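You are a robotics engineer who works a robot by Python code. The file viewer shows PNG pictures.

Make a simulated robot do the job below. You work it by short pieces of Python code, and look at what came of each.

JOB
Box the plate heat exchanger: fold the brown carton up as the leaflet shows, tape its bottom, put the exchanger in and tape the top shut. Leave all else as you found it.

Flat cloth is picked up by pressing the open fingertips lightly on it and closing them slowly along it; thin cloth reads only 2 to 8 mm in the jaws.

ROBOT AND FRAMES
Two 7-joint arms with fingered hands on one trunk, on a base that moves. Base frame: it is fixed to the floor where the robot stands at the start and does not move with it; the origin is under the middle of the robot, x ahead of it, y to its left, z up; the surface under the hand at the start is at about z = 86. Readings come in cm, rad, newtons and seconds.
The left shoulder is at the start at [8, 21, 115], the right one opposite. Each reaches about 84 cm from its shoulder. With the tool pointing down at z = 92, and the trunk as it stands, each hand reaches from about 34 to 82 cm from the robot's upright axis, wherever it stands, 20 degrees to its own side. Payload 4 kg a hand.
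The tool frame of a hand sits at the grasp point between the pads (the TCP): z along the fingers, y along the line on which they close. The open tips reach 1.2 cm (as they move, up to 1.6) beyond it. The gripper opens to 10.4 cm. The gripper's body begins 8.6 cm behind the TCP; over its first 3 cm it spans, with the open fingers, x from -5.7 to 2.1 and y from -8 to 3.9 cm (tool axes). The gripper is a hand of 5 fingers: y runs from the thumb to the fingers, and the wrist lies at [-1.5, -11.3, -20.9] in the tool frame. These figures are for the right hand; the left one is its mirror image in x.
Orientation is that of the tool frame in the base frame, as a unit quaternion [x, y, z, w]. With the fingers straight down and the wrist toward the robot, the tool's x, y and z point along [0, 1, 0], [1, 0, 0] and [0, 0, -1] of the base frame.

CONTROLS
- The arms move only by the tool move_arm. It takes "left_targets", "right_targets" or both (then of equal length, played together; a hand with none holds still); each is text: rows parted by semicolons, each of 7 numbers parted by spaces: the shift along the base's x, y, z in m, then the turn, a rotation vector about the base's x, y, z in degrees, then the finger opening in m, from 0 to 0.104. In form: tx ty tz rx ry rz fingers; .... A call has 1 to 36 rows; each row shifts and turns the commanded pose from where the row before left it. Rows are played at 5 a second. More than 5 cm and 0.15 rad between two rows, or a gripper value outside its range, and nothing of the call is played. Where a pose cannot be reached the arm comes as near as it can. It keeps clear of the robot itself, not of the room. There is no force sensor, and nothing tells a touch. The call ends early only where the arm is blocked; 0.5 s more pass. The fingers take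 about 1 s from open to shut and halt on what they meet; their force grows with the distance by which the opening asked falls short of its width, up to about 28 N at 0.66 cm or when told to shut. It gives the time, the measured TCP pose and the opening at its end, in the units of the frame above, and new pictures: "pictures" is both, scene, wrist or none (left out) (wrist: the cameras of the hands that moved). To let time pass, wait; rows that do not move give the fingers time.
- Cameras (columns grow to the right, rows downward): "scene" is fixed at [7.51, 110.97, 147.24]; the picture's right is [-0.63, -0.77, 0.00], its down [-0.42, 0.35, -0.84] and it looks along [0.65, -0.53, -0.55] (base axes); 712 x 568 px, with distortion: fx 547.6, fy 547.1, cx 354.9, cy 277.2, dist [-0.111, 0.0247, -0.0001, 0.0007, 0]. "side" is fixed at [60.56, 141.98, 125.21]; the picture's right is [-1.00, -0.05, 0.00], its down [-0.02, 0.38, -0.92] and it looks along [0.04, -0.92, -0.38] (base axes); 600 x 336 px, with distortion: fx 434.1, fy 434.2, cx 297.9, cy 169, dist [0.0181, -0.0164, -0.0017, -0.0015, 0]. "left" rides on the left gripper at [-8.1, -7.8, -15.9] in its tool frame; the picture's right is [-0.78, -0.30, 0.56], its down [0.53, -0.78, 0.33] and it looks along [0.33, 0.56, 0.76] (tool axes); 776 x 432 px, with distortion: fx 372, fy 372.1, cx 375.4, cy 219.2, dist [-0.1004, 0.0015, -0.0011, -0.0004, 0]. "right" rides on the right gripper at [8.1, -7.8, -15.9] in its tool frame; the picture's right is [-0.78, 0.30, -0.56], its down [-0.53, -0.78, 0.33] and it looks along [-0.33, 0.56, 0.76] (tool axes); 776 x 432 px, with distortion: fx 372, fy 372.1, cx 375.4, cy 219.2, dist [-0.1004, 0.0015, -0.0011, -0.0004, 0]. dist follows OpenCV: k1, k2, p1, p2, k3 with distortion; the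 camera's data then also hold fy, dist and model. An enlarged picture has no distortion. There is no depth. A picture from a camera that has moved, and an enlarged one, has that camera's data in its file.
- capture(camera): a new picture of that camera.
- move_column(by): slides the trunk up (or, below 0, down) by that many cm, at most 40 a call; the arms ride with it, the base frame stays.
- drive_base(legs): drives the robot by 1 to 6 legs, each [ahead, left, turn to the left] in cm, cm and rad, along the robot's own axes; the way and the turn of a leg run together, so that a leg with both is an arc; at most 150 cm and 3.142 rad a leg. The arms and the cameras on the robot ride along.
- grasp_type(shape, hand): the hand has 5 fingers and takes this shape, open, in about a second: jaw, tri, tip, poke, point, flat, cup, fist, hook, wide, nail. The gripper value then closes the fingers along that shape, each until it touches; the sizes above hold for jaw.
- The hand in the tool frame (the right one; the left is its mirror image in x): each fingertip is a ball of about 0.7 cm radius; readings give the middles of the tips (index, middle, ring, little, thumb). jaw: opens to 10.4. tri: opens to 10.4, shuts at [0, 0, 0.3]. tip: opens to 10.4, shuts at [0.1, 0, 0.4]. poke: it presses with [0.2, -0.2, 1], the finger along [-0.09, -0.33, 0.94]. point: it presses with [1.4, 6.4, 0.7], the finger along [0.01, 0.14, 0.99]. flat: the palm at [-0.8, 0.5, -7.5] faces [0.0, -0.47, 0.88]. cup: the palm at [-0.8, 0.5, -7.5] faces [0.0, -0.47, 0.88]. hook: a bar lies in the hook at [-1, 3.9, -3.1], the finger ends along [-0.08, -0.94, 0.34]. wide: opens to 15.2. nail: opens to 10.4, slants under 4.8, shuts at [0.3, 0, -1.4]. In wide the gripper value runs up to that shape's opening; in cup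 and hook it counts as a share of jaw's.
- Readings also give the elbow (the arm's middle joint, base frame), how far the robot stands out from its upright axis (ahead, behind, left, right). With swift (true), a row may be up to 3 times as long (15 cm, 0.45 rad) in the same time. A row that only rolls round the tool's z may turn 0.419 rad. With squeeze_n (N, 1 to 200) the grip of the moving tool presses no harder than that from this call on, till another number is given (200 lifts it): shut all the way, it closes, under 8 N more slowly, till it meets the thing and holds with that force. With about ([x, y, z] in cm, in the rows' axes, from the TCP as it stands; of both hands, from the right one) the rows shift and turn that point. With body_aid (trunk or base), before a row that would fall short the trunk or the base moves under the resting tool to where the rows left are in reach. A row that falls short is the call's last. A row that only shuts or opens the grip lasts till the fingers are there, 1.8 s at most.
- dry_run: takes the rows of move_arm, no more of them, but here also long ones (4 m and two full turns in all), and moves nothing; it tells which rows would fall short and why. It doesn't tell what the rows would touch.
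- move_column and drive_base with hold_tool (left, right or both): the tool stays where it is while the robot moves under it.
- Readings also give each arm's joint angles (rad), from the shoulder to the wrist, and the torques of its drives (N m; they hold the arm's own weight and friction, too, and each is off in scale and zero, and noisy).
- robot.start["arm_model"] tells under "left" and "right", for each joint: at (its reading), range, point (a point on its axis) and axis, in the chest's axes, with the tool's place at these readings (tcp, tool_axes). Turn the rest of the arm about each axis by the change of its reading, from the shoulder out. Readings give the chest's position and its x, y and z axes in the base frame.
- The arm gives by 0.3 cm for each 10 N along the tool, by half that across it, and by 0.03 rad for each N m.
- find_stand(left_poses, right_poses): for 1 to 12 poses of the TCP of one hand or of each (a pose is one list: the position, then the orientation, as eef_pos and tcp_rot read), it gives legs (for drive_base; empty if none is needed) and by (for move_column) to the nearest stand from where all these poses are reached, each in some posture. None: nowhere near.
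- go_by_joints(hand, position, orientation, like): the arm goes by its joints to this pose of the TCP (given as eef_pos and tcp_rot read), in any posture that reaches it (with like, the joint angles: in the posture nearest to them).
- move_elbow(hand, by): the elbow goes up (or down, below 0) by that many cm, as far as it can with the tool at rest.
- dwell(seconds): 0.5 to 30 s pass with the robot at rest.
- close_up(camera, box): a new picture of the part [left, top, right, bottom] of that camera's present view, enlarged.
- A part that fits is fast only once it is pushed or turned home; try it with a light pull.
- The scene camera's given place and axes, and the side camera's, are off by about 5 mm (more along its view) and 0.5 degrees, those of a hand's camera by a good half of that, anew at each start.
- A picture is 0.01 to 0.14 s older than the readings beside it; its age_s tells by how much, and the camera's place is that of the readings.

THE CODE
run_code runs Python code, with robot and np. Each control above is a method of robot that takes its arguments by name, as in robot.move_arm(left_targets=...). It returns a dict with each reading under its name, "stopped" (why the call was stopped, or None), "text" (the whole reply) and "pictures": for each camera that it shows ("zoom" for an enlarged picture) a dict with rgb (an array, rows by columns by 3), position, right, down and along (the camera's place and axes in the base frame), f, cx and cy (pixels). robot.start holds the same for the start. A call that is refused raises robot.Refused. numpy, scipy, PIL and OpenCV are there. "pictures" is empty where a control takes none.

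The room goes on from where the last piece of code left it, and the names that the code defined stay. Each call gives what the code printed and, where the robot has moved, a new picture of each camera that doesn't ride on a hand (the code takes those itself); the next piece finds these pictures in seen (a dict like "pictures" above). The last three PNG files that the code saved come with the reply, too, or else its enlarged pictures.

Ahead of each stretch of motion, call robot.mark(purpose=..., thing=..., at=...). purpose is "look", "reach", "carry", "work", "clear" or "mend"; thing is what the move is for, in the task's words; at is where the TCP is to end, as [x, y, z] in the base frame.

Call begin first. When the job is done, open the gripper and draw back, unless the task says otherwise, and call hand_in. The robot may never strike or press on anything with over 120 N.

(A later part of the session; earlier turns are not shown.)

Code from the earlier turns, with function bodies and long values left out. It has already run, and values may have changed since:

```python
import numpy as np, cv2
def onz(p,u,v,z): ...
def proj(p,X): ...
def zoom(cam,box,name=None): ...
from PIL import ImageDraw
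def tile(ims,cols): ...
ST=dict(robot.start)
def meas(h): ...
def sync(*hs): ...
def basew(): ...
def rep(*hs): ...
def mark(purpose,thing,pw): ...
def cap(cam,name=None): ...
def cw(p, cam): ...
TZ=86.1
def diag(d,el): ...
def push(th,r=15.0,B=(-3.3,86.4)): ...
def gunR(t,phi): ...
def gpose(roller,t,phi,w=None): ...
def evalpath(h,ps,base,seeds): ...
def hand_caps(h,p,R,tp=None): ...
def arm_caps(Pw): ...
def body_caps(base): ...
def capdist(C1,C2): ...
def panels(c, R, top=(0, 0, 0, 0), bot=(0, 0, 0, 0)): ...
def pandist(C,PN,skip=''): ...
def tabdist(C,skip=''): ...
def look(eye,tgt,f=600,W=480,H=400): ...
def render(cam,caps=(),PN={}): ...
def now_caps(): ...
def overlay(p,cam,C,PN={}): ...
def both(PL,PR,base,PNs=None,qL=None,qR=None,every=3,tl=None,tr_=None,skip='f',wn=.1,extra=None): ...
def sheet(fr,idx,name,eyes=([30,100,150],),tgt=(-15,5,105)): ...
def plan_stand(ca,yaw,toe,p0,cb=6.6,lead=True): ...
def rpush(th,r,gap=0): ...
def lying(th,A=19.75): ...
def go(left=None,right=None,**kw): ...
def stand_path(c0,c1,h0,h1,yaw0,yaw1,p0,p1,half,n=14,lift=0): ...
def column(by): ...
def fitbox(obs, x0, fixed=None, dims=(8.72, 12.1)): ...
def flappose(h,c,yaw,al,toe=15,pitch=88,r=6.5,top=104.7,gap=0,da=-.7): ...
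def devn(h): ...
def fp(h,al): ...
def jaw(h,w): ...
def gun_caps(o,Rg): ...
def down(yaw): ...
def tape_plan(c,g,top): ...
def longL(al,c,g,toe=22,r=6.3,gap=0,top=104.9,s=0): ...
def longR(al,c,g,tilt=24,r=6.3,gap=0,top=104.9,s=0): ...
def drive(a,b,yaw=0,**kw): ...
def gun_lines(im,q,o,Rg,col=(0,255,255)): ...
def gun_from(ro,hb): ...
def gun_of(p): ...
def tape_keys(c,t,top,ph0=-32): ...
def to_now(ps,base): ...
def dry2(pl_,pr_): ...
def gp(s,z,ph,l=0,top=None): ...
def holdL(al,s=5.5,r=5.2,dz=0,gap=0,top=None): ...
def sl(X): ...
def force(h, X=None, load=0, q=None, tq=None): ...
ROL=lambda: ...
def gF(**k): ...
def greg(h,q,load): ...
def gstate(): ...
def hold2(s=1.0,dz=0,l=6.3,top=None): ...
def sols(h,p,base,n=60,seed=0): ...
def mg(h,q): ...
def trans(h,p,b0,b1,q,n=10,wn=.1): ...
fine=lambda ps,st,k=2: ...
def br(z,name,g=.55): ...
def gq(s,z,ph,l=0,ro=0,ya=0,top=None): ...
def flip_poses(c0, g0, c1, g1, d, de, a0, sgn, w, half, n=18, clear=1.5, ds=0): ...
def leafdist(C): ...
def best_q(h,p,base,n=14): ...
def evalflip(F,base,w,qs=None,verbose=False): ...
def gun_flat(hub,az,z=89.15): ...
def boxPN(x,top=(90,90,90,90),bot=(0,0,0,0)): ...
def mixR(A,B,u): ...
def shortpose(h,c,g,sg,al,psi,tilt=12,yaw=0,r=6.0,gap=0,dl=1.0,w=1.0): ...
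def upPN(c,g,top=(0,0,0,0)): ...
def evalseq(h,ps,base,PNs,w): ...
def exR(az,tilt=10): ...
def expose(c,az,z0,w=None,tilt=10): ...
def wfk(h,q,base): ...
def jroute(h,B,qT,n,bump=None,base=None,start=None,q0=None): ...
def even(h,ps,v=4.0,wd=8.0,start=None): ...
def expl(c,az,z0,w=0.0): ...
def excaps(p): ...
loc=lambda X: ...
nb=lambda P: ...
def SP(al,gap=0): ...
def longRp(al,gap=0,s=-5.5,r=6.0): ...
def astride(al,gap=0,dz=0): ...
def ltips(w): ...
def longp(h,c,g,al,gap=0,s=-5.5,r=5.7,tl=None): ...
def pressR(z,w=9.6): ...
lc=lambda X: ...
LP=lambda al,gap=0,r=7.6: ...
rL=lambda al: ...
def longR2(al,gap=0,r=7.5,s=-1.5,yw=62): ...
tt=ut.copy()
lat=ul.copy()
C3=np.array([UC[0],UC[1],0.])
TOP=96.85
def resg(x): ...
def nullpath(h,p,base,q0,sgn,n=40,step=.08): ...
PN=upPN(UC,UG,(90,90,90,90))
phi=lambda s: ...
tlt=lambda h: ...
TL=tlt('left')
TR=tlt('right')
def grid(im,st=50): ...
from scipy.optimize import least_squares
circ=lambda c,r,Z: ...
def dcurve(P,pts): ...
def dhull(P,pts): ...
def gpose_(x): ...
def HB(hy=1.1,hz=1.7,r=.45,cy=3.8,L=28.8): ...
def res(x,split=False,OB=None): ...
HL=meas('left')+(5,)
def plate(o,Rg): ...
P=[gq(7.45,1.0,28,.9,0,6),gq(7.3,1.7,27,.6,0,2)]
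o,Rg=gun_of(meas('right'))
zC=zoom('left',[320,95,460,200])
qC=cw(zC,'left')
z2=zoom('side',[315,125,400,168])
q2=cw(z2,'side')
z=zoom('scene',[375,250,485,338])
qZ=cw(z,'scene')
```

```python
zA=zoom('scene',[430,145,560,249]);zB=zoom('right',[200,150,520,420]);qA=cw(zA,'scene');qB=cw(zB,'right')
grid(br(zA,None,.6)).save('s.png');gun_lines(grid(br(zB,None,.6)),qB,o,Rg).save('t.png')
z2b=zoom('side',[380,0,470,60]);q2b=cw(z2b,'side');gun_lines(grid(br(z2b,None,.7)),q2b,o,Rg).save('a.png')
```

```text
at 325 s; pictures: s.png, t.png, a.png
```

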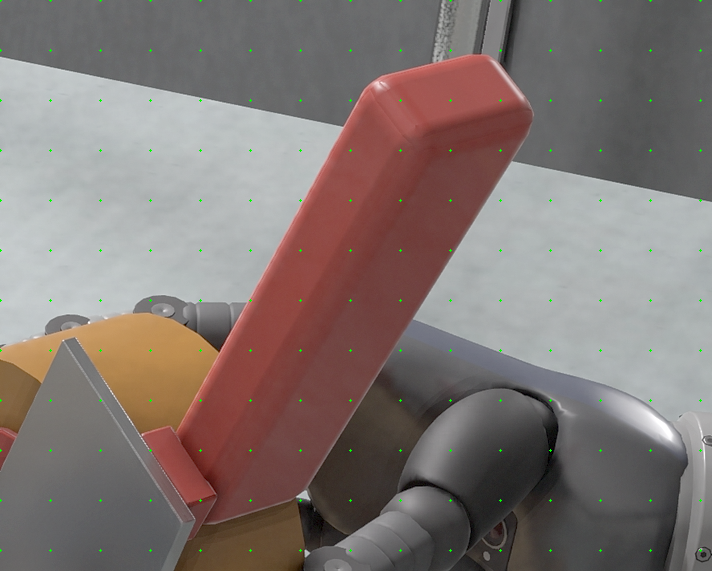

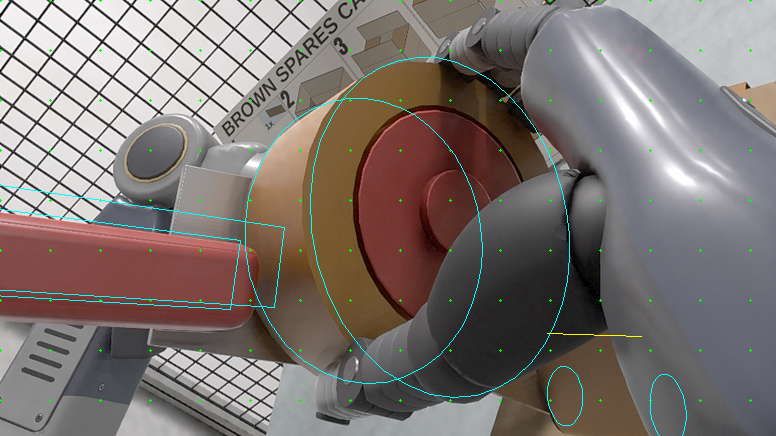

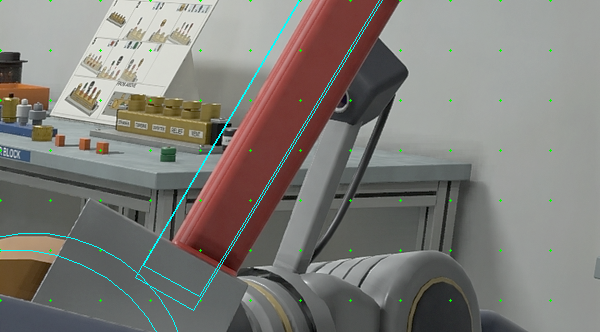

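```python
hub=o+Rg@np.array([-10.57,5.98,0])
OBS=[(qA,'hull','h',[(362,92),(339,126),(245,305),(180,423),(512,162),(413,320),(310,480),(440,62),(512,76)]),
 (qB,'hull','h',[(2,213),(120,228),(235,244),(2,315),(120,324),(215,329)]),
 (qB,'circ',((-10.57,5.98),5.5,2.4),[(415,61),(372,74),(335,108),(311,165),(305,220),(318,282),(345,333)]),
 (qB,'circ',((-10.57,5.98),5.5,-2.4),[(255,175),(245,220)]),
 (q2b,'hull','h',[(313,2),(175,238),(389,2),(239,273)]),
 (qZ,'circ',((0,0),1.22,-2.4),[(387,437),(398,478),(396,498)]),
 (qZ,'circ',((0,0),1.22,2.4),[(561,368),(573,402),(570,428)]),
 (qZ,'hull','r',[(420,494),(500,463),(555,441)]),
 (qC,'circ',((0,0),1.22,-2.4),[(532,119),(570,131),(595,165)]),
 (qC,'hull','r',[(530,20),(560,82),(590,145)])]
def fitgun(OB):
    f=lambda x:np.r_[res(x,False,OB)[:-4],(x[6]-1.07)*2,(x[7]-1.62)*2,(x[8]-29.7)*1,(x[9]-3.5)*1]
    s_=least_squares(f,[-.1,.1,.1,1,1,.1,1.07,1.62,29.7,3.5],method='lm');print(s_.x.round(2))
    for r_ in res(s_.x,True,OB): print(r_.round(2))
    o2,Rg2=gpose_(s_.x);print('roller',sl(o2),'yaw %.1f roll %.1f'%(-np.degrees(Rg2[:,2]@tt),np.degrees(Rg2[2,2])),'phi',np.degrees(np.arctan2(-Rg2[:,0]@tt,-Rg2[2,0])))
    return o2,Rg2
o2,Rg2=fitgun(OBS);print('model',sl(o),'yaw %.1f roll %.1f'%(-np.degrees(Rg[:,2]@tt),np.degrees(Rg[2,2])))
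print(np.array(ST['right_fingertips']))
```

```text
[-0.    0.06 -0.2   2.13  0.19  0.58  1.05  1.64 29.67  3.4 ]
[ 0.01  0.09  0.01  0.02  0.05  0.04 -0.02 -0.06  0.01]
[-0.04 -0.04 -0.08 -0.03  0.05  0.06]
[-0.08 -0.09 -0.08 -0.07  0.   -0.01 -0.05]
[0.06 0.  ]
[ 0.01 -0.01 -0.24  0.14]
[-0.04  0.    0.03]
[-0.08 -0.03  0.08]
[-0.11 -0.14 -0.18]
[ 0.01  0.01 -0.03]
[0.09 0.08 0.06]
roller [7.2  0.13 1.2 ] yaw 2.6 roll 2.1 phi 26.31859291516229
model [7.17 0.52 1.39] yaw 2.0 roll -0.1
[[ 0.59  6.14  0.01]
 [-1.19  6.28  0.33]
 [-2.87  6.03  0.15]
 [-4.27  5.77 -2.  ]
 [-0.1  -5.43  0.37]]
at 325 s; pictures: none, as the robot has not moved
```

```python
pm,Rm=meas('right');GT=Rg2.T@(pm-o2);RGT=Rg2.T@Rm;sync('right');print(GT)
P=[gq(5.6,1.5,23,0,1,1),gq(3.2,1.6,18,-.1,1,0),gq(1.2,1.3,14,-.1,1,0),gq(.4,.7,13,-.1,1,0),gq(.3,.1,13,-.1,1,0)]+[gq(s,.03,phi(s),-.1,1,.5) for s in(.9,1.8,2.8,3.8,4.8,5.8)]
fr,oL,oR=both([HL]*len(P),P,basew(),PN,every=2,tl=TL,tr_=TR,extra=lambda i:gun_caps(*gun_of(P[i]))+plate(*gun_of(P[i])))
mark('mend','tape: lay the free stretch anew along the seam',P[-1][0])
go(None,P);gstate();rep('right')
o,Rg=gun_of(meas('right'))
zC=zoom('left',[320,95,460,200]);qC=cw(zC,'left');gun_lines(grid(br(zC,None,.6)),qC,o,Rg).save('a.png')
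z2=zoom('side',[315,125,400,168]);q2=cw(z2,'side');gun_lines(grid(br(z2,None,.7)),q2,o,Rg).save('t.png')
z=zoom('scene',[375,250,485,338]);qZ=cw(z,'scene');gun_lines(grid(br(z,None,.7)),qZ,o,Rg).save('s.png')
```

```text
[-11.69   6.02   0.91]
0 L 0.38(j6) R 0.89(j4) LR (1.7, 'fP') body (25.2, 'ab') tab (9.1, 'f') boxL [('w1', (6.4, 'p'))] boxR [('t1', (0.5, 'c'))]
2 L 0.39(j6) R 1.11(j4) LR (1.4, 'fP') body (26.7, 'ab') tab (9.1, 'f') boxL [('w1', (6.4, 'p'))] boxR [('t1', (0.3, 'c'))]
4 L 0.41(j6) R 1.17(j4) LR (1.5, 'fP') body (26.9, 'ab') tab (9.1, 'f') boxL [('w1', (6.4, 'p'))] boxR [('t0', (-0.9, 'c'))]
6 L 0.41(j6) R 1.09(j4) LR (1.5, 'fP') body (26.7, 'ab') tab (9.1, 'f') boxL [('w1', (6.4, 'p'))] boxR [('t0', (-0.9, 'c'))]
8 L 0.42(j6) R 0.98(j4) LR (1.4, 'fP') body (26.0, 'ab') tab (9.1, 'f') boxL [('w1', (6.4, 'p'))] boxR [('t0', (-0.9, 'c'))]
10 L 0.42(j6) R 0.89(j4) LR (1.8, 'fP') body (25.1, 'ab') tab (9.1, 'f') boxL [('w1', (6.4, 'p'))] boxR [('t0', (-0.9, 'c'))]
roller s 5.86 lat -0.09 z 0.63 phi 24.9 | dev s 0.13 lat -0.06 z 0.60 rot(lat) -0.29 | left dev [-0.17  0.34  1.09]
   F roller [ 0.42 -2.55  8.24] F left [-3.64  3.54 20.27]
right [-11.21   5.52 110.62] w 10.39 dev [-0.14  0.02  0.6 ] rot [ 0.1  -0.4  -0.46] 
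   q [ 0.39  0.56 -1.04  1.71  0.79 -0.38  1.22] elbow [-57.32 -16.03  95.93] tq [-0.56  8.1   1.37  4.41  0.1   0.61 -0.12]
t 327.3 base [-62.39  19.29 121.9  -28.53] stopped None
at 327 s; pictures: scene, side, a.png, t.png, s.png
```

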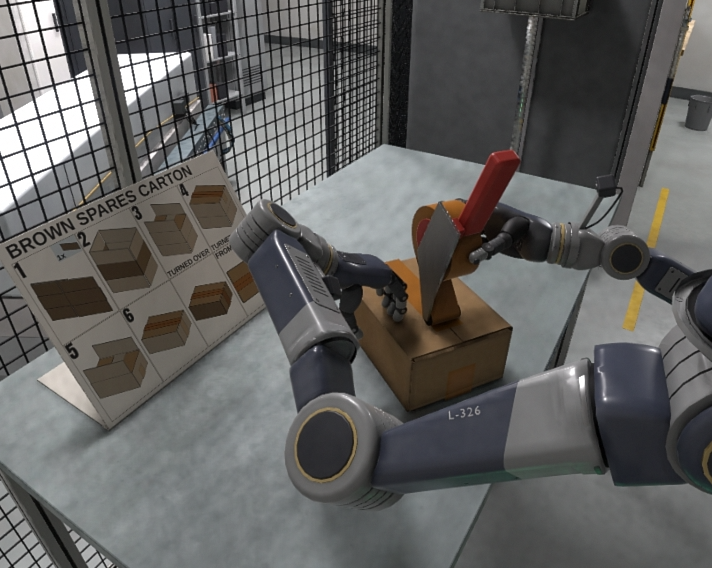

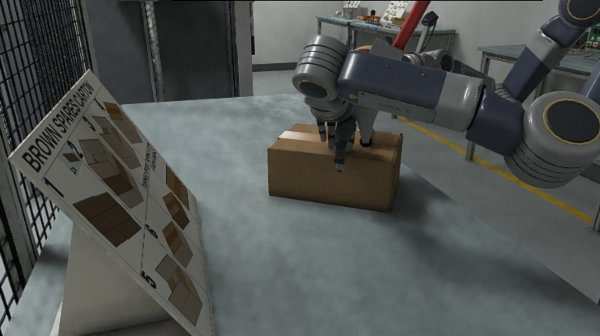

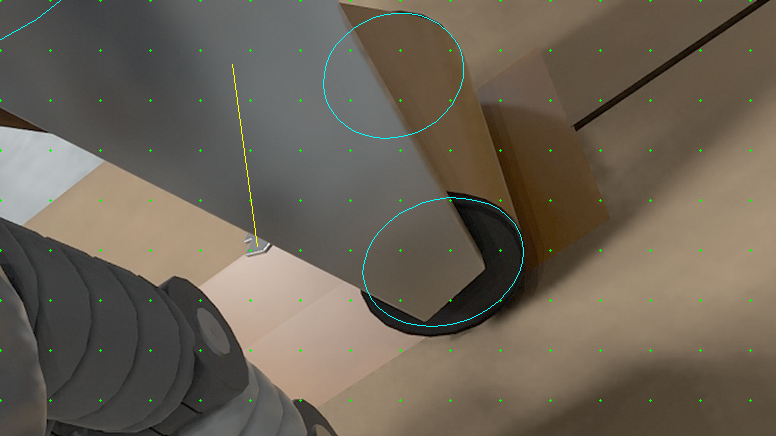

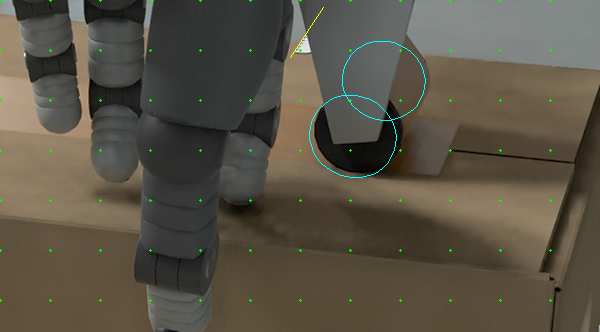

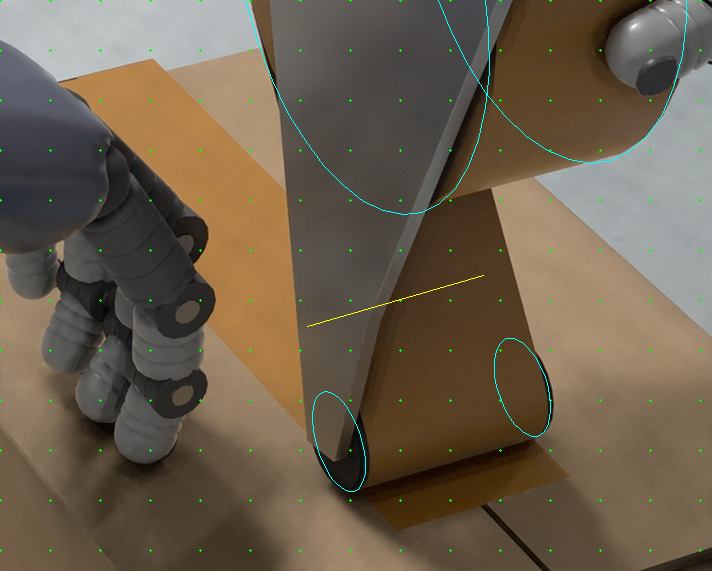

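```python
z=zoom('scene',[395,310,525,415]);qZ=cw(z,'scene');im=grid(br(z,None,.6));d=ImageDraw.Draw(im)
Q=[C3+tt*12.1+lat*l+[0,0,zz] for l,zz in((8.7,TOP-.5),(-8.7,TOP-.5),(-8.7,TZ),(8.7,TZ),(8.7,TOP-.5))];print(C3)
d.line([tuple(x) for x in proj(qZ,Q)],fill=(0,255,255));im.save('s.png')
z2=zoom('side',[350,125,430,215]);q2=cw(z2,'side');im=grid(br(z2,None,.6));ImageDraw.Draw(im).line([tuple(x) for x in proj(q2,Q)],fill=(0,255,255));im.save('t.png')
zC=zoom('left',[400,20,640,290]);qC=cw(zC,'left');im=grid(br(zC,None,.6));ImageDraw.Draw(im).line([tuple(x) for x in proj(qC,Q)],fill=(0,255,255));im.save('a.png')
```

```text
[-6.23  3.49  0.  ]
at 327 s; pictures: s.png, t.png, a.png
```

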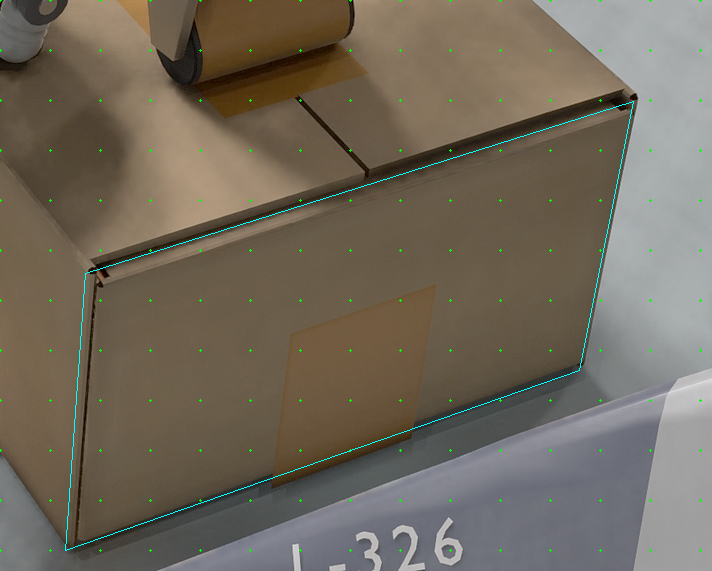

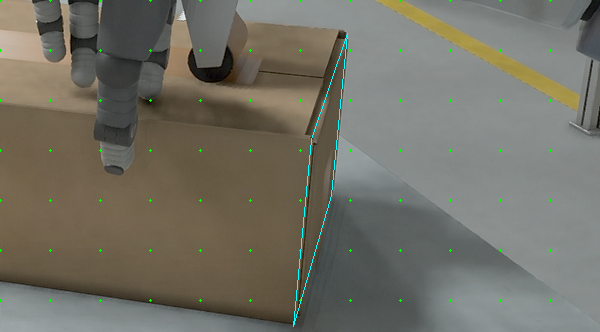

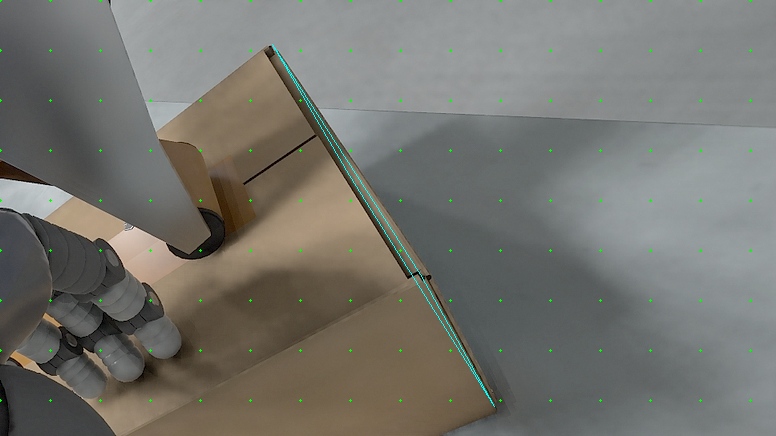

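```python
P=[gq(s,.03,phi(s),-.08,1,.3) for s in(6.8,7.9,9.0,9.9,10.7)]+[gq(s,z_,ph,-.08,.5,0) for s,z_,ph in((11.3,.03,40),(11.8,.03,43.5),(12.3,-.08,47.5),(12.68,-.42,51.5),(12.85,-1.0,55),(12.85,-1.7,56),(12.85,-2.4,56))]
print(dry2(None,P))
mark('work','tape the top shut: roll round the near edge',P[-1][0])
go(None,P);gstate();rep('right')
o,Rg=gun_of(meas('right'))
zC=zoom('left',[340,20,600,230]);qC=cw(zC,'left');gun_lines(grid(br(zC,None,.6)),qC,o,Rg).save('a.png')
z2=zoom('side',[330,105,440,175]);q2=cw(z2,'side');gun_lines(grid(br(z2,None,.7)),q2,o,Rg).save('t.png')
z=zoom('scene',[385,280,535,400]);qZ=cw(z,'scene');gun_lines(grid(br(z,None,.7)),qZ,o,Rg).save('s.png')
```

```text
every row is in reach
roller s 13.12 lat -0.06 z -2.16 phi 55.7 | dev s 0.20 lat 0.02 z 0.28 rot(lat) 0.34 | left dev [-0.13  0.31  1.09]
   F roller [-1.3   3.94 -0.65] F left [-3.27  3.29 20.51]
right [-23.27  12.74 106.26] w 10.35 dev [-0.16  0.12  0.28] rot [0.13 0.32 0.17] 
   q [ 1.02  0.46 -1.99  1.85  0.64  0.27  0.79] elbow [-66.47 -16.99  95.14] tq [ 0.48  2.99  4.13  9.02  0.09  2.19 -0.04]
t 330.2 base [-62.37  19.29 121.85 -28.53] stopped None
at 330 s; pictures: scene, side, a.png, t.png, s.png
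```

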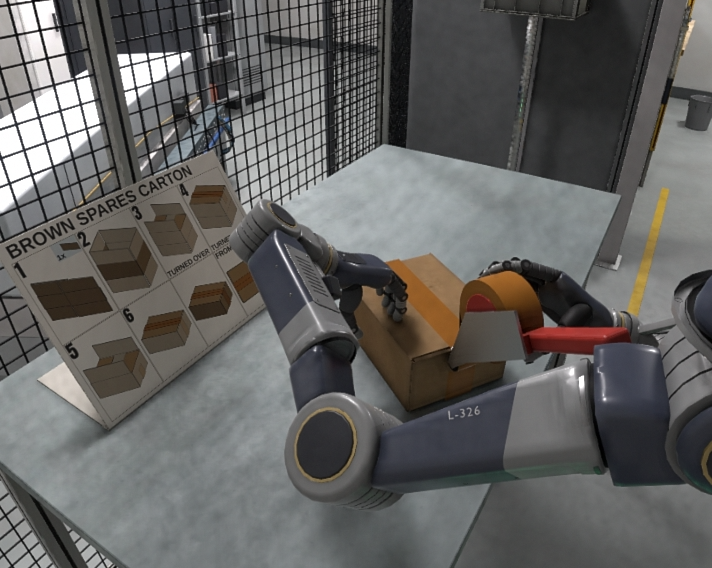

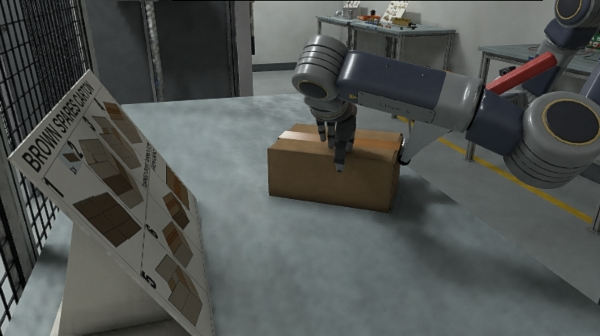

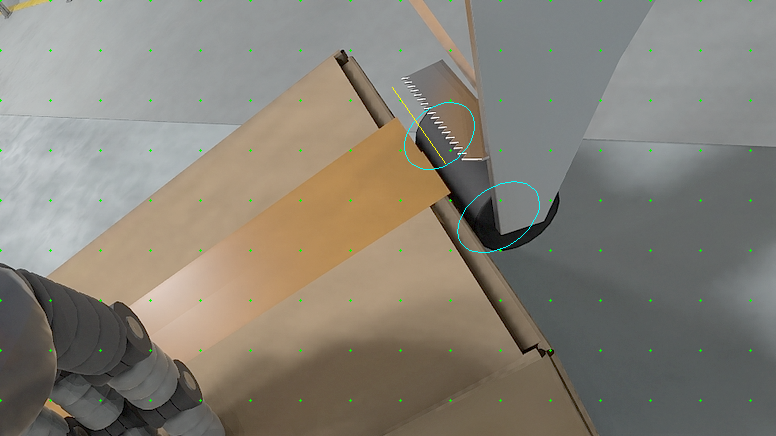

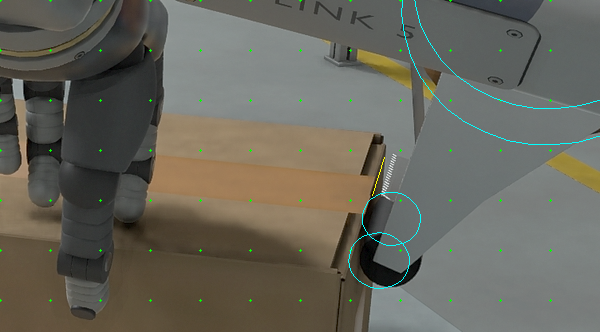

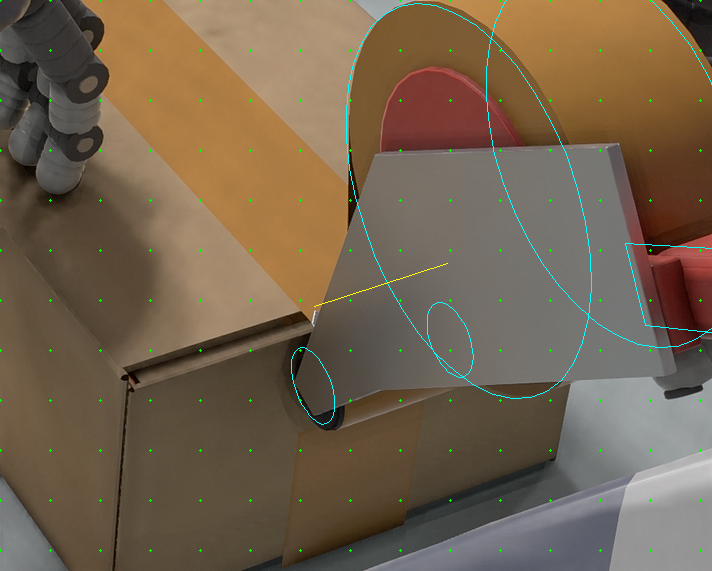

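```python
z=zoom('scene',[435,338,485,378]);qZ=cw(z,'scene');gun_lines(br(z,None,.55).copy(),qZ,o,Rg).save('s.png')
zC=zoom('left',[460,60,580,150]);qC=cw(zC,'left');gun_lines(br(zC,None,.6).copy(),qC,o,Rg).save('a.png')
z2=zoom('side',[378,132,428,172]);q2=cw(z2,'side');gun_lines(br(z2,None,.55).copy(),q2,o,Rg).save('t.png')
```

```text
at 330 s; pictures: s.png, a.png, t.png
```

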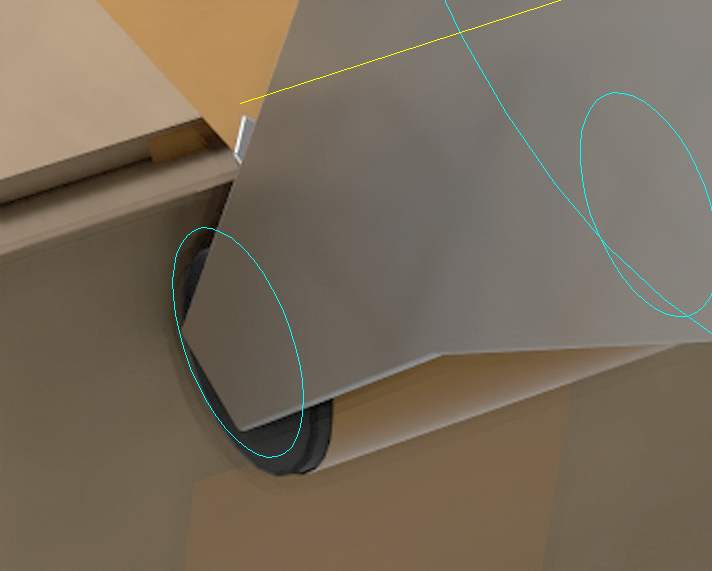

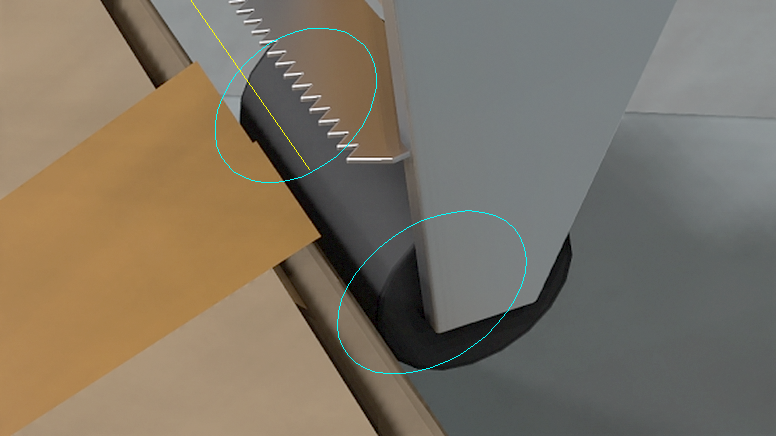

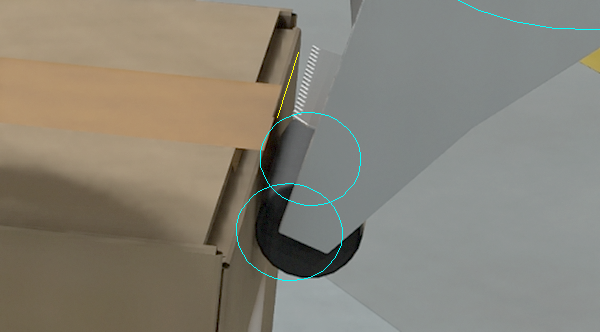

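```python
P=[gq(s,z_,ph,-.08,.5,0) for s,z_,ph in((12.4,-2.3,57),(12.25,-1.9,58),(12.25,-1.35,58))]
mark('work','tape the top shut: press the tape onto the near wall',P[-1][0])
go(None,P);gstate();rep('right')
o,Rg=gun_of(meas('right'))
z=zoom('scene',[430,335,490,383]);qZ=cw(z,'scene');gun_lines(br(z,None,.55).copy(),qZ,o,Rg).save('s.png')
zC=zoom('left',[460,60,580,150]);qC=cw(zC,'left');gun_lines(br(zC,None,.6).copy(),qC,o,Rg).save('a.png')
z2=zoom('side',[378,132,428,172]);q2=cw(z2,'side');gun_lines(br(z2,None,.55).copy(),q2,o,Rg).save('t.png')
```

```text
roller s 12.67 lat -0.13 z -1.22 phi 57.4 | dev s 0.30 lat -0.06 z 0.20 rot(lat) 0.60 | left dev [0.02 0.18 1.24]
   F roller [ 1.61  3.03 -0.86] F left [-3.29  2.11 20.75]
right [-23.23  12.63 107.  ] w 10.32 dev [-0.29  0.11  0.2 ] rot [ 0.37  0.48 -0.03] 
   q [ 0.99  0.47 -1.96  1.85  0.62  0.27  0.79] elbow [-66.21 -17.75  95.34] tq [ 1.9   2.68  4.9   8.52 -0.09  2.46 -0.3 ]
t 331.2 base [-62.43  19.31 121.86 -28.53] stopped None
at 331 s; pictures: scene, side, s.png, a.png, t.png
```

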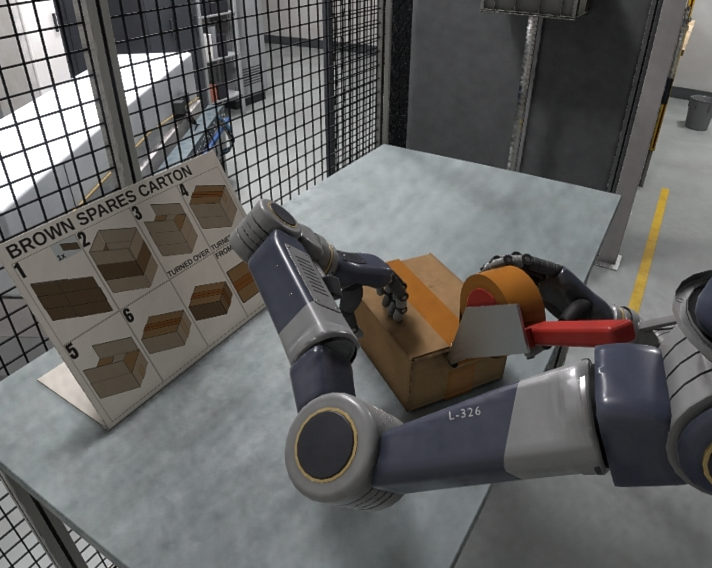

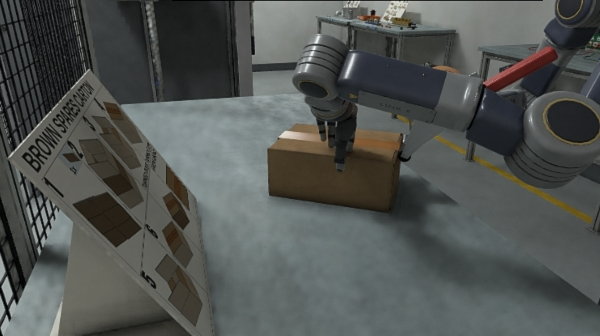

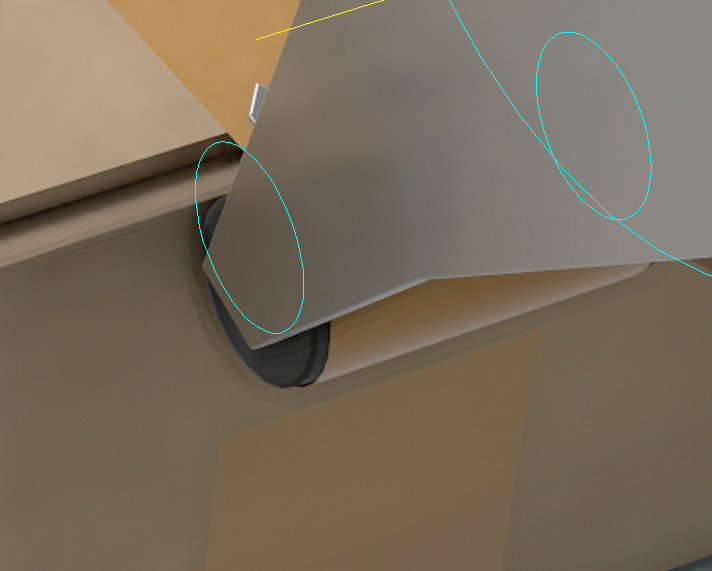

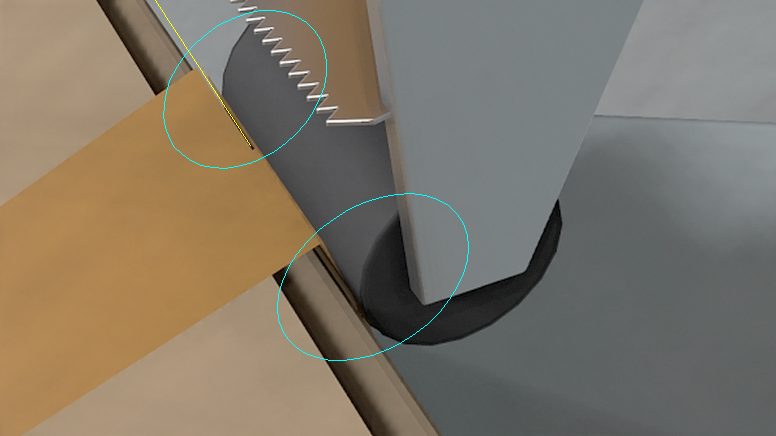

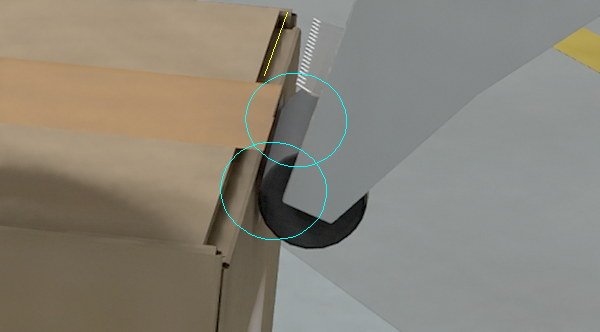

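```python
P=[gq(s,z_,ph,-.08,.5,0) for s,z_,ph in((12.1,-1.6,59),(12.05,-2.3,60),(12.05,-3.1,60),(12.05,-3.9,60),(12.05,-4.7,60),(12.05,-5.3,60))]
mark('work','tape the top shut: roll down the near wall',P[-1][0])
go(None,P);gstate();rep('right')
o,Rg=gun_of(meas('right'))
z=zoom('scene',[425,335,500,395]);qZ=cw(z,'scene');gun_lines(grid(br(z,None,.55)),qZ,o,Rg).save('s.png')
zC=zoom('left',[460,60,600,170]);qC=cw(zC,'left');gun_lines(br(zC,None,.6).copy(),qC,o,Rg).save('a.png')
z2=zoom('side',[365,125,445,190]);q2=cw(z2,'side');gun_lines(grid(br(z2,None,.55)),q2,o,Rg).save('t.png')
```

```text
roller s 12.78 lat 0.15 z -5.17 phi 58.4 | dev s 0.42 lat 0.21 z 0.33 rot(lat) 1.61 | left dev [0.07 0.19 1.23]
   F roller [6.79 0.8  0.98] F left [-0.85  1.11 19.98]
right [-23.35  13.01 102.94] w 10.33 dev [-0.25  0.4   0.33] rot [0.84 1.37 0.15] 
   q [ 0.98  0.48 -2.04  1.72  0.6   0.43  0.8 ] elbow [-65.74 -18.19  95.76] tq [ 3.01  3.7   6.7   6.86  0.    2.26 -0.62]
t 332.9 base [-62.47  19.23 121.77 -28.53] stopped None
at 333 s; pictures: scene, side, s.png, a.png, t.png
```

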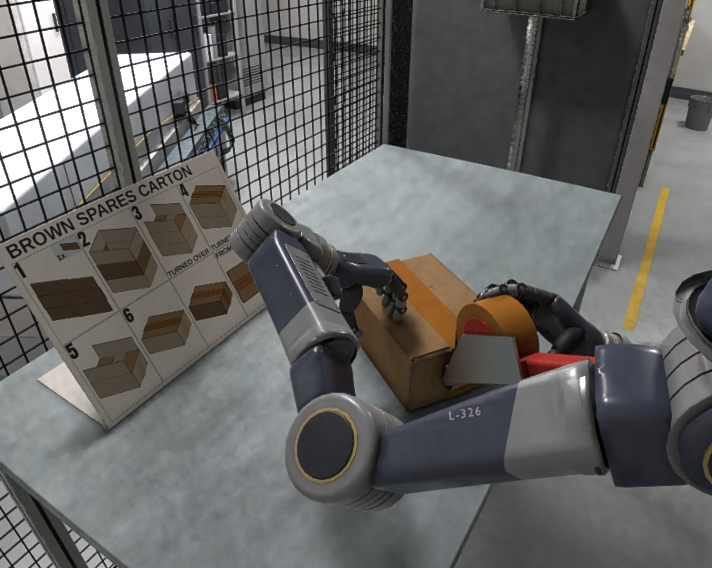

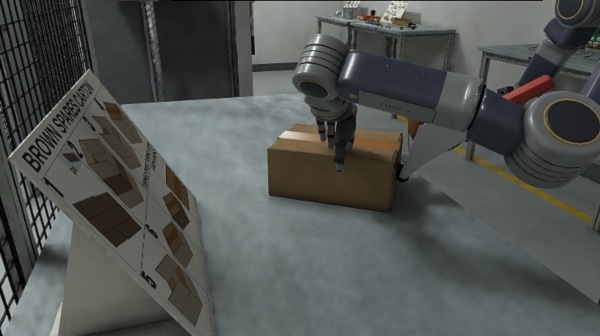

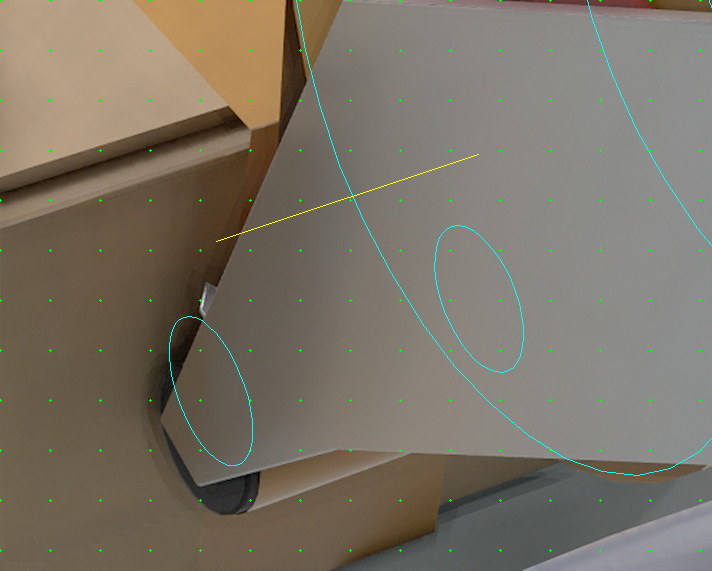

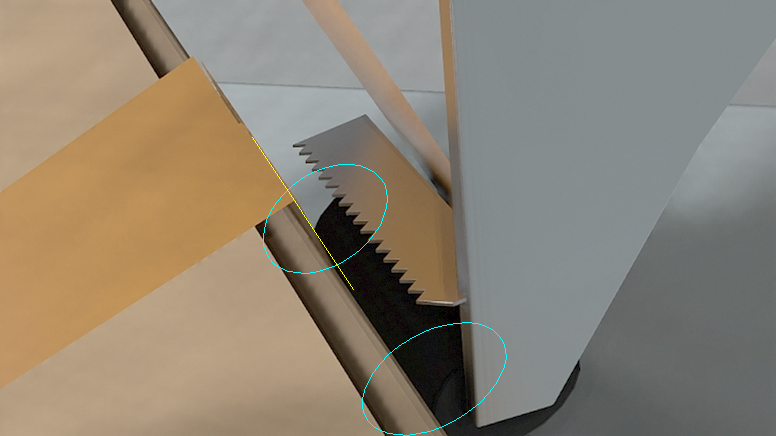

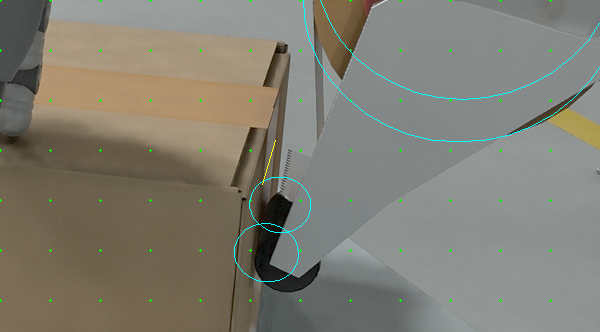

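```python
zB=zoom('right',[200,150,520,420]);qB=cw(zB,'right');gun_lines(grid(br(zB,None,.6)),qB,o,Rg).save('t.png')
zA=zoom('scene',[440,280,620,424]);qA=cw(zA,'scene');gun_lines(grid(br(zA,None,.6)),qA,o,Rg).save('s.png')
z2b=zoom('side',[390,60,570,160]);q2b=cw(z2b,'side');gun_lines(grid(br(z2b,None,.7)),q2b,o,Rg).save('a.png')
```

```text
at 333 s; pictures: t.png, s.png, a.png
```

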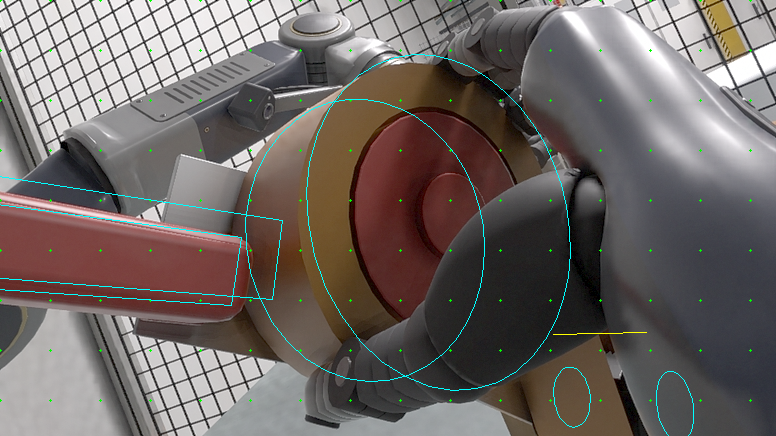

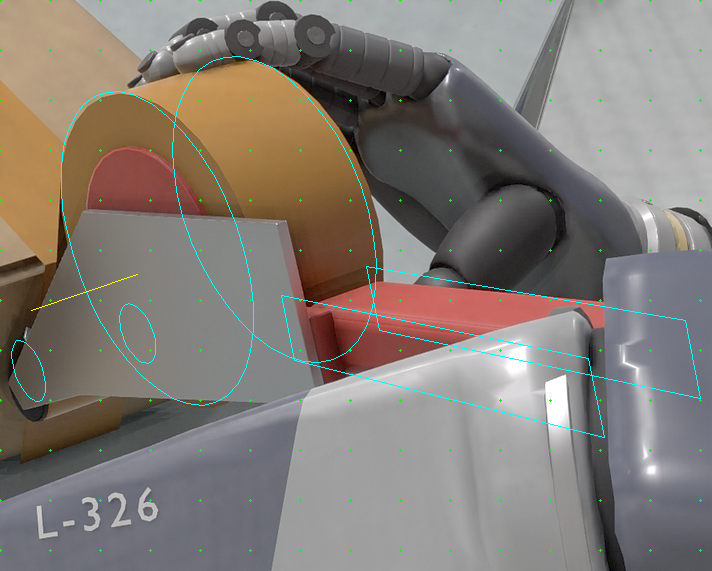

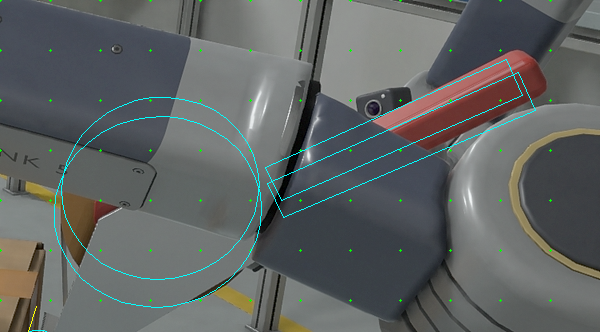

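```python
hub=o+Rg@np.array([-10.57,5.98,0])
OBS=[(qA,'hull','h',[(385,282),(500,292),(600,301)]),
 (qA,'circ',((-10.57,5.98),5.5,-2.4),[(62,175),(75,122),(115,93),(165,108),(215,160),(243,212)]),
 (qA,'circ',((-10.57,5.98),5.5,2.4),[(280,72),(340,130),(372,200),(383,255)]),
 (qB,'hull','h',[(2,191),(120,215),(235,236),(2,304),(120,315),(205,321)]),
 (qB,'circ',((-10.57,5.98),5.5,2.4),[(415,62),(370,74),(332,108),(306,165),(299,220),(312,282),(340,335)]),
 (qB,'circ',((-10.57,5.98),5.5,-2.4),[(250,168),(237,215)]),
 (q2b,'hull','h',[(378,122),(500,56),(418,150),(535,102),(539,68)]),
 (qZ,'circ',((0,0),1.22,-2.4),[(259,475),(258,497),(248,511)]),
 (qZ,'hull','r',[(280,501),(350,477),(410,454)]),
 (q2,'circ',((0,0),1.2,-2.6),[(254,262),(265,284),(288,292),(310,283),(319,262)])]
o2,Rg2=fitgun(OBS);print('model',sl(o),'yaw %.1f roll %.1f'%(-np.degrees(Rg[:,2]@tt),np.degrees(Rg[2,2])))
for Z in(-2.4,2.4): print('blade',sl(o2+Rg2@[-1.07,2.7,Z]),'roller end',sl(o2+Rg2@[0,0,Z]))
tile([gun_lines(br(zC,None,.6).copy(),qC,o2,Rg2),gun_lines(br(z2,None,.6).copy(),q2,o2,Rg2)],1).save('a.png')
print(np.array(ST['right_fingertips']))
```

```text
[ 0.23  0.   -0.12 -1.8   2.36  1.47  1.07  1.61 29.61  3.38]
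[0.04 0.09 0.12]
[ 0.02 -0.04 -0.07 -0.02  0.01  0.03]
[-0.02  0.01  0.08  0.11]
[-0.14 -0.17 -0.15  0.18  0.15  0.09]
[-0.18 -0.15 -0.08  0.01  0.1   0.06 -0.02]
[ 0.01 -0.01]
[-0.05  0.2  -0.36  0.03 -0.08]
[-0.01 -0.02  0.03]
[-0.04 -0.03 -0.06]
[ 0.07  0.21  0.19  0.08 -0.12]
roller [13.46  0.64 -5.52] yaw 1.6 roll -1.3 phi 56.041541331473724
model [12.78  0.15 -5.17] yaw 0.2 roll 0.5
blade [12.9   2.99 -2.62] roller end [13.53  3.04 -5.46]
blade [12.77 -1.81 -2.74] roller end [13.39 -1.76 -5.57]
[[ 0.6   6.04  0.04]
 [-1.03  6.09  0.3 ]
 [-2.89  5.84  0.09]
 [-4.27  5.77 -2.  ]
 [ 0.21 -5.57  0.31]]
at 333 s; pictures: a.png
```

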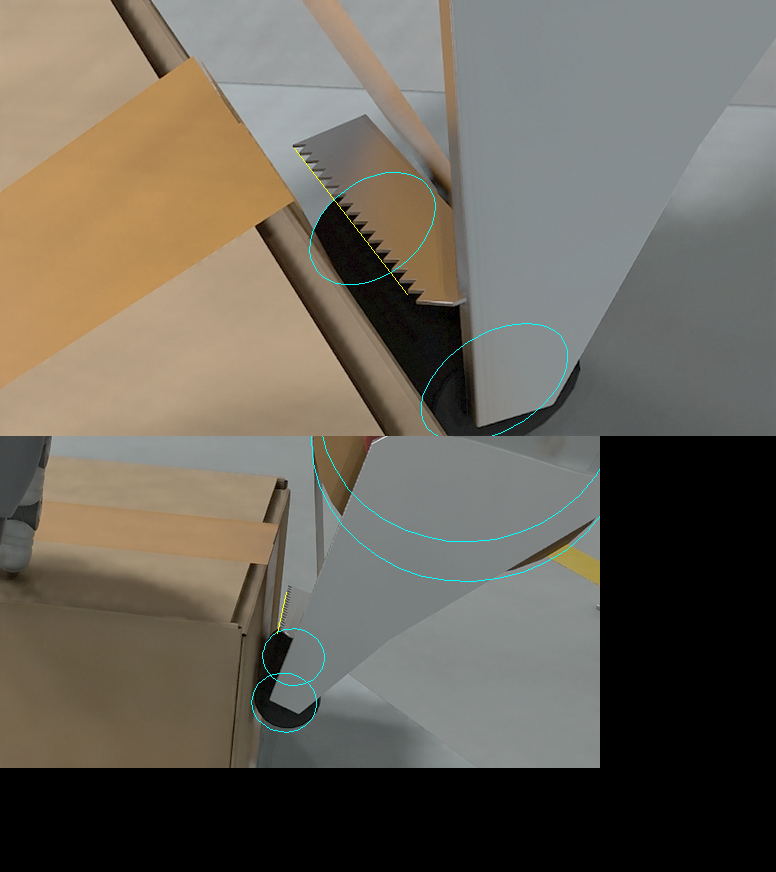

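```python
z=zoom('scene',[435,342,467,380]);qZ=cw(z,'scene');im=br(z,'s0.png',.45).copy();d=ImageDraw.Draw(im)
for l in(2.4,): d.line([tuple(x) for x in proj(qZ,[C3+tt*s+lat*l+[0,0,TOP+zz] for s,zz in((10,-.25),(12.25,-.25),(12.3,-10.7))])],fill=(0,255,255))
im.save('s.png')
z2=zoom('side',[385,138,420,185]);q2=cw(z2,'side');br(z2,'t.png',.5)
```

```text
at 333 s; pictures: s0.png, s.png, t.png
```

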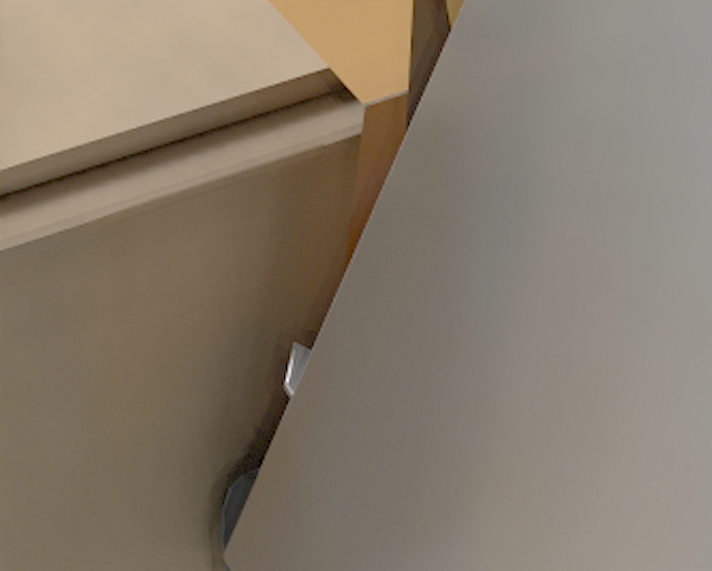

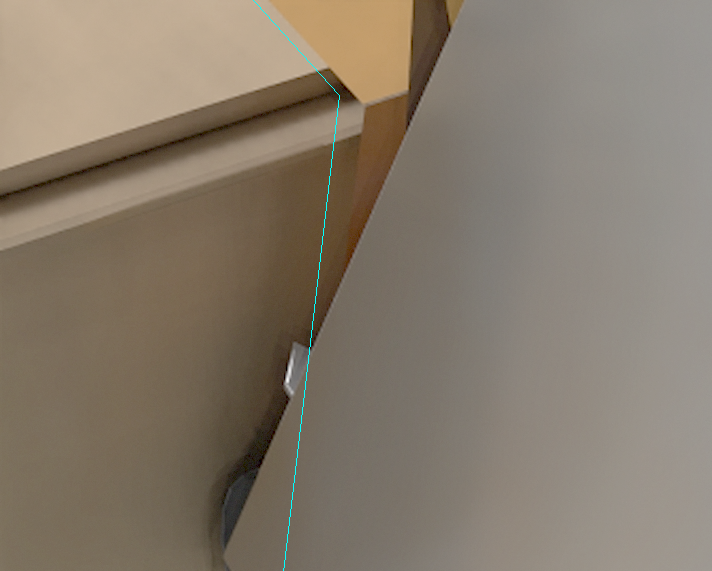

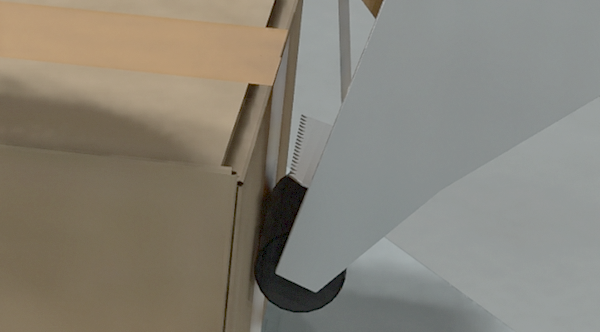

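```python
b=cap('right');qb=cw(b,'right');im=br(b,None,.6).copy();d=ImageDraw.Draw(im)
d.line([tuple(x) for x in proj(qb,[C3+tt*12.3+lat*l+[0,0,TOP+zz] for l,zz in((2.4,-.3),(2.4,-5.4),(-2.4,-5.4),(-2.4,-.3),(2.4,-.3))])],fill=(0,255,255));im.save('a.png');print(sl(qb['position']))
zB=zoom('right',[400,290,600,432]);qB=cw(zB,'right');im=br(zB,None,.55).copy();d=ImageDraw.Draw(im)
d.line([tuple(x) for x in proj(qB,[C3+tt*12.3+lat*l+[0,0,TOP+zz] for l,zz in((2.4,-.3),(2.4,-5.4),(-2.4,-5.4),(-2.4,-.3),(2.4,-.3))])],fill=(0,255,255));im.save('t.png')
```

```text
[ 30.85 -16.53   7.9 ]
at 333 s; pictures: a.png, t.png
```

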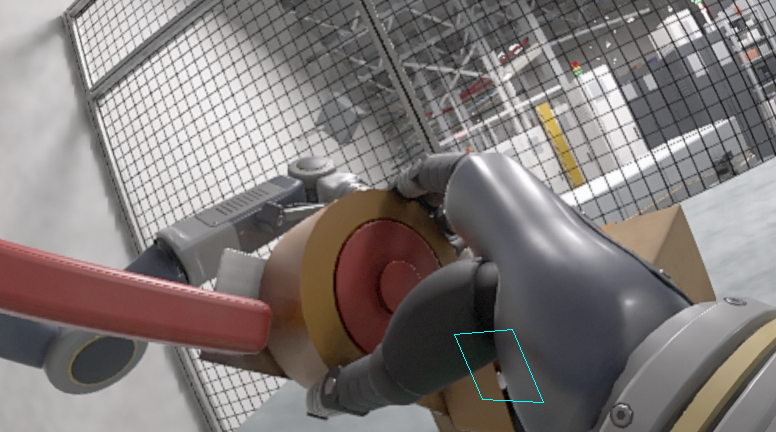

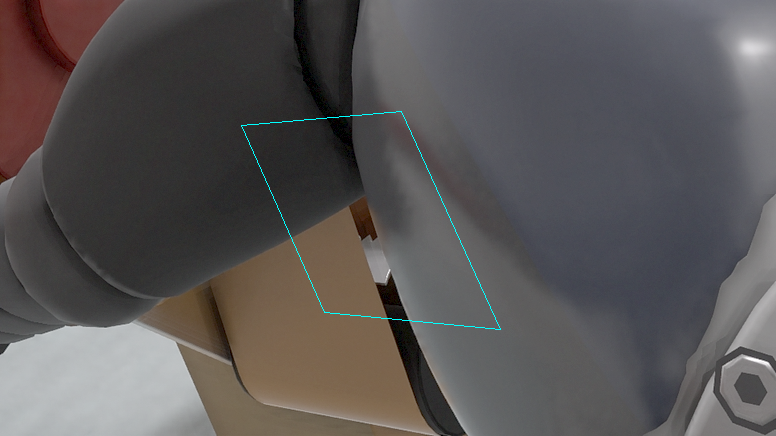

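```python
P=[gq(s,z_,ph,l,.5,0) for s,z_,ph,l in((13.2,-5.45,57,-.1),(14.2,-5.6,51,-.2),(14.8,-5.65,45,-.25),(15.0,-5.7,39,-.25))]
mark('work','tape gun: tip it for the cut',P[-1][0])
go(None,P);gstate();rep('right')
o,Rg=gun_of(meas('right'))
z=zoom('scene',[425,335,500,395]);qZ=cw(z,'scene');gun_lines(grid(br(z,None,.55)),qZ,o,Rg).save('s.png')
zC=zoom('left',[460,50,620,180]);qC=cw(zC,'left');gun_lines(grid(br(zC,None,.6)),qC,o,Rg).save('a.png')
z2=zoom('side',[365,125,445,190]);q2=cw(z2,'side');gun_lines(grid(br(z2,None,.55)),q2,o,Rg).save('t.png')
```

```text
roller s 14.99 lat -0.29 z -5.47 phi 38.8 | dev s -0.06 lat -0.02 z 0.24 rot(lat) 0.22 | left dev [0.08 0.05 1.11]
   F roller [-0.23  0.58 -0.8 ] F left [-0.27 -1.82 20.35]
right [-21.87  11.67 104.27] w 10.31 dev [ 0.04 -0.05  0.24] rot [ 0.05  0.22 -0.09] 
   q [ 1.16  0.34 -2.02  1.88  0.77  0.03  0.82] elbow [-68.27 -13.78  93.96] tq [0.66 0.46 2.52 9.49 0.09 2.25 0.13]
t 334.2 base [-62.25  19.08 121.72 -28.53] stopped None
at 334 s; pictures: scene, side, s.png, a.png, t.png
```

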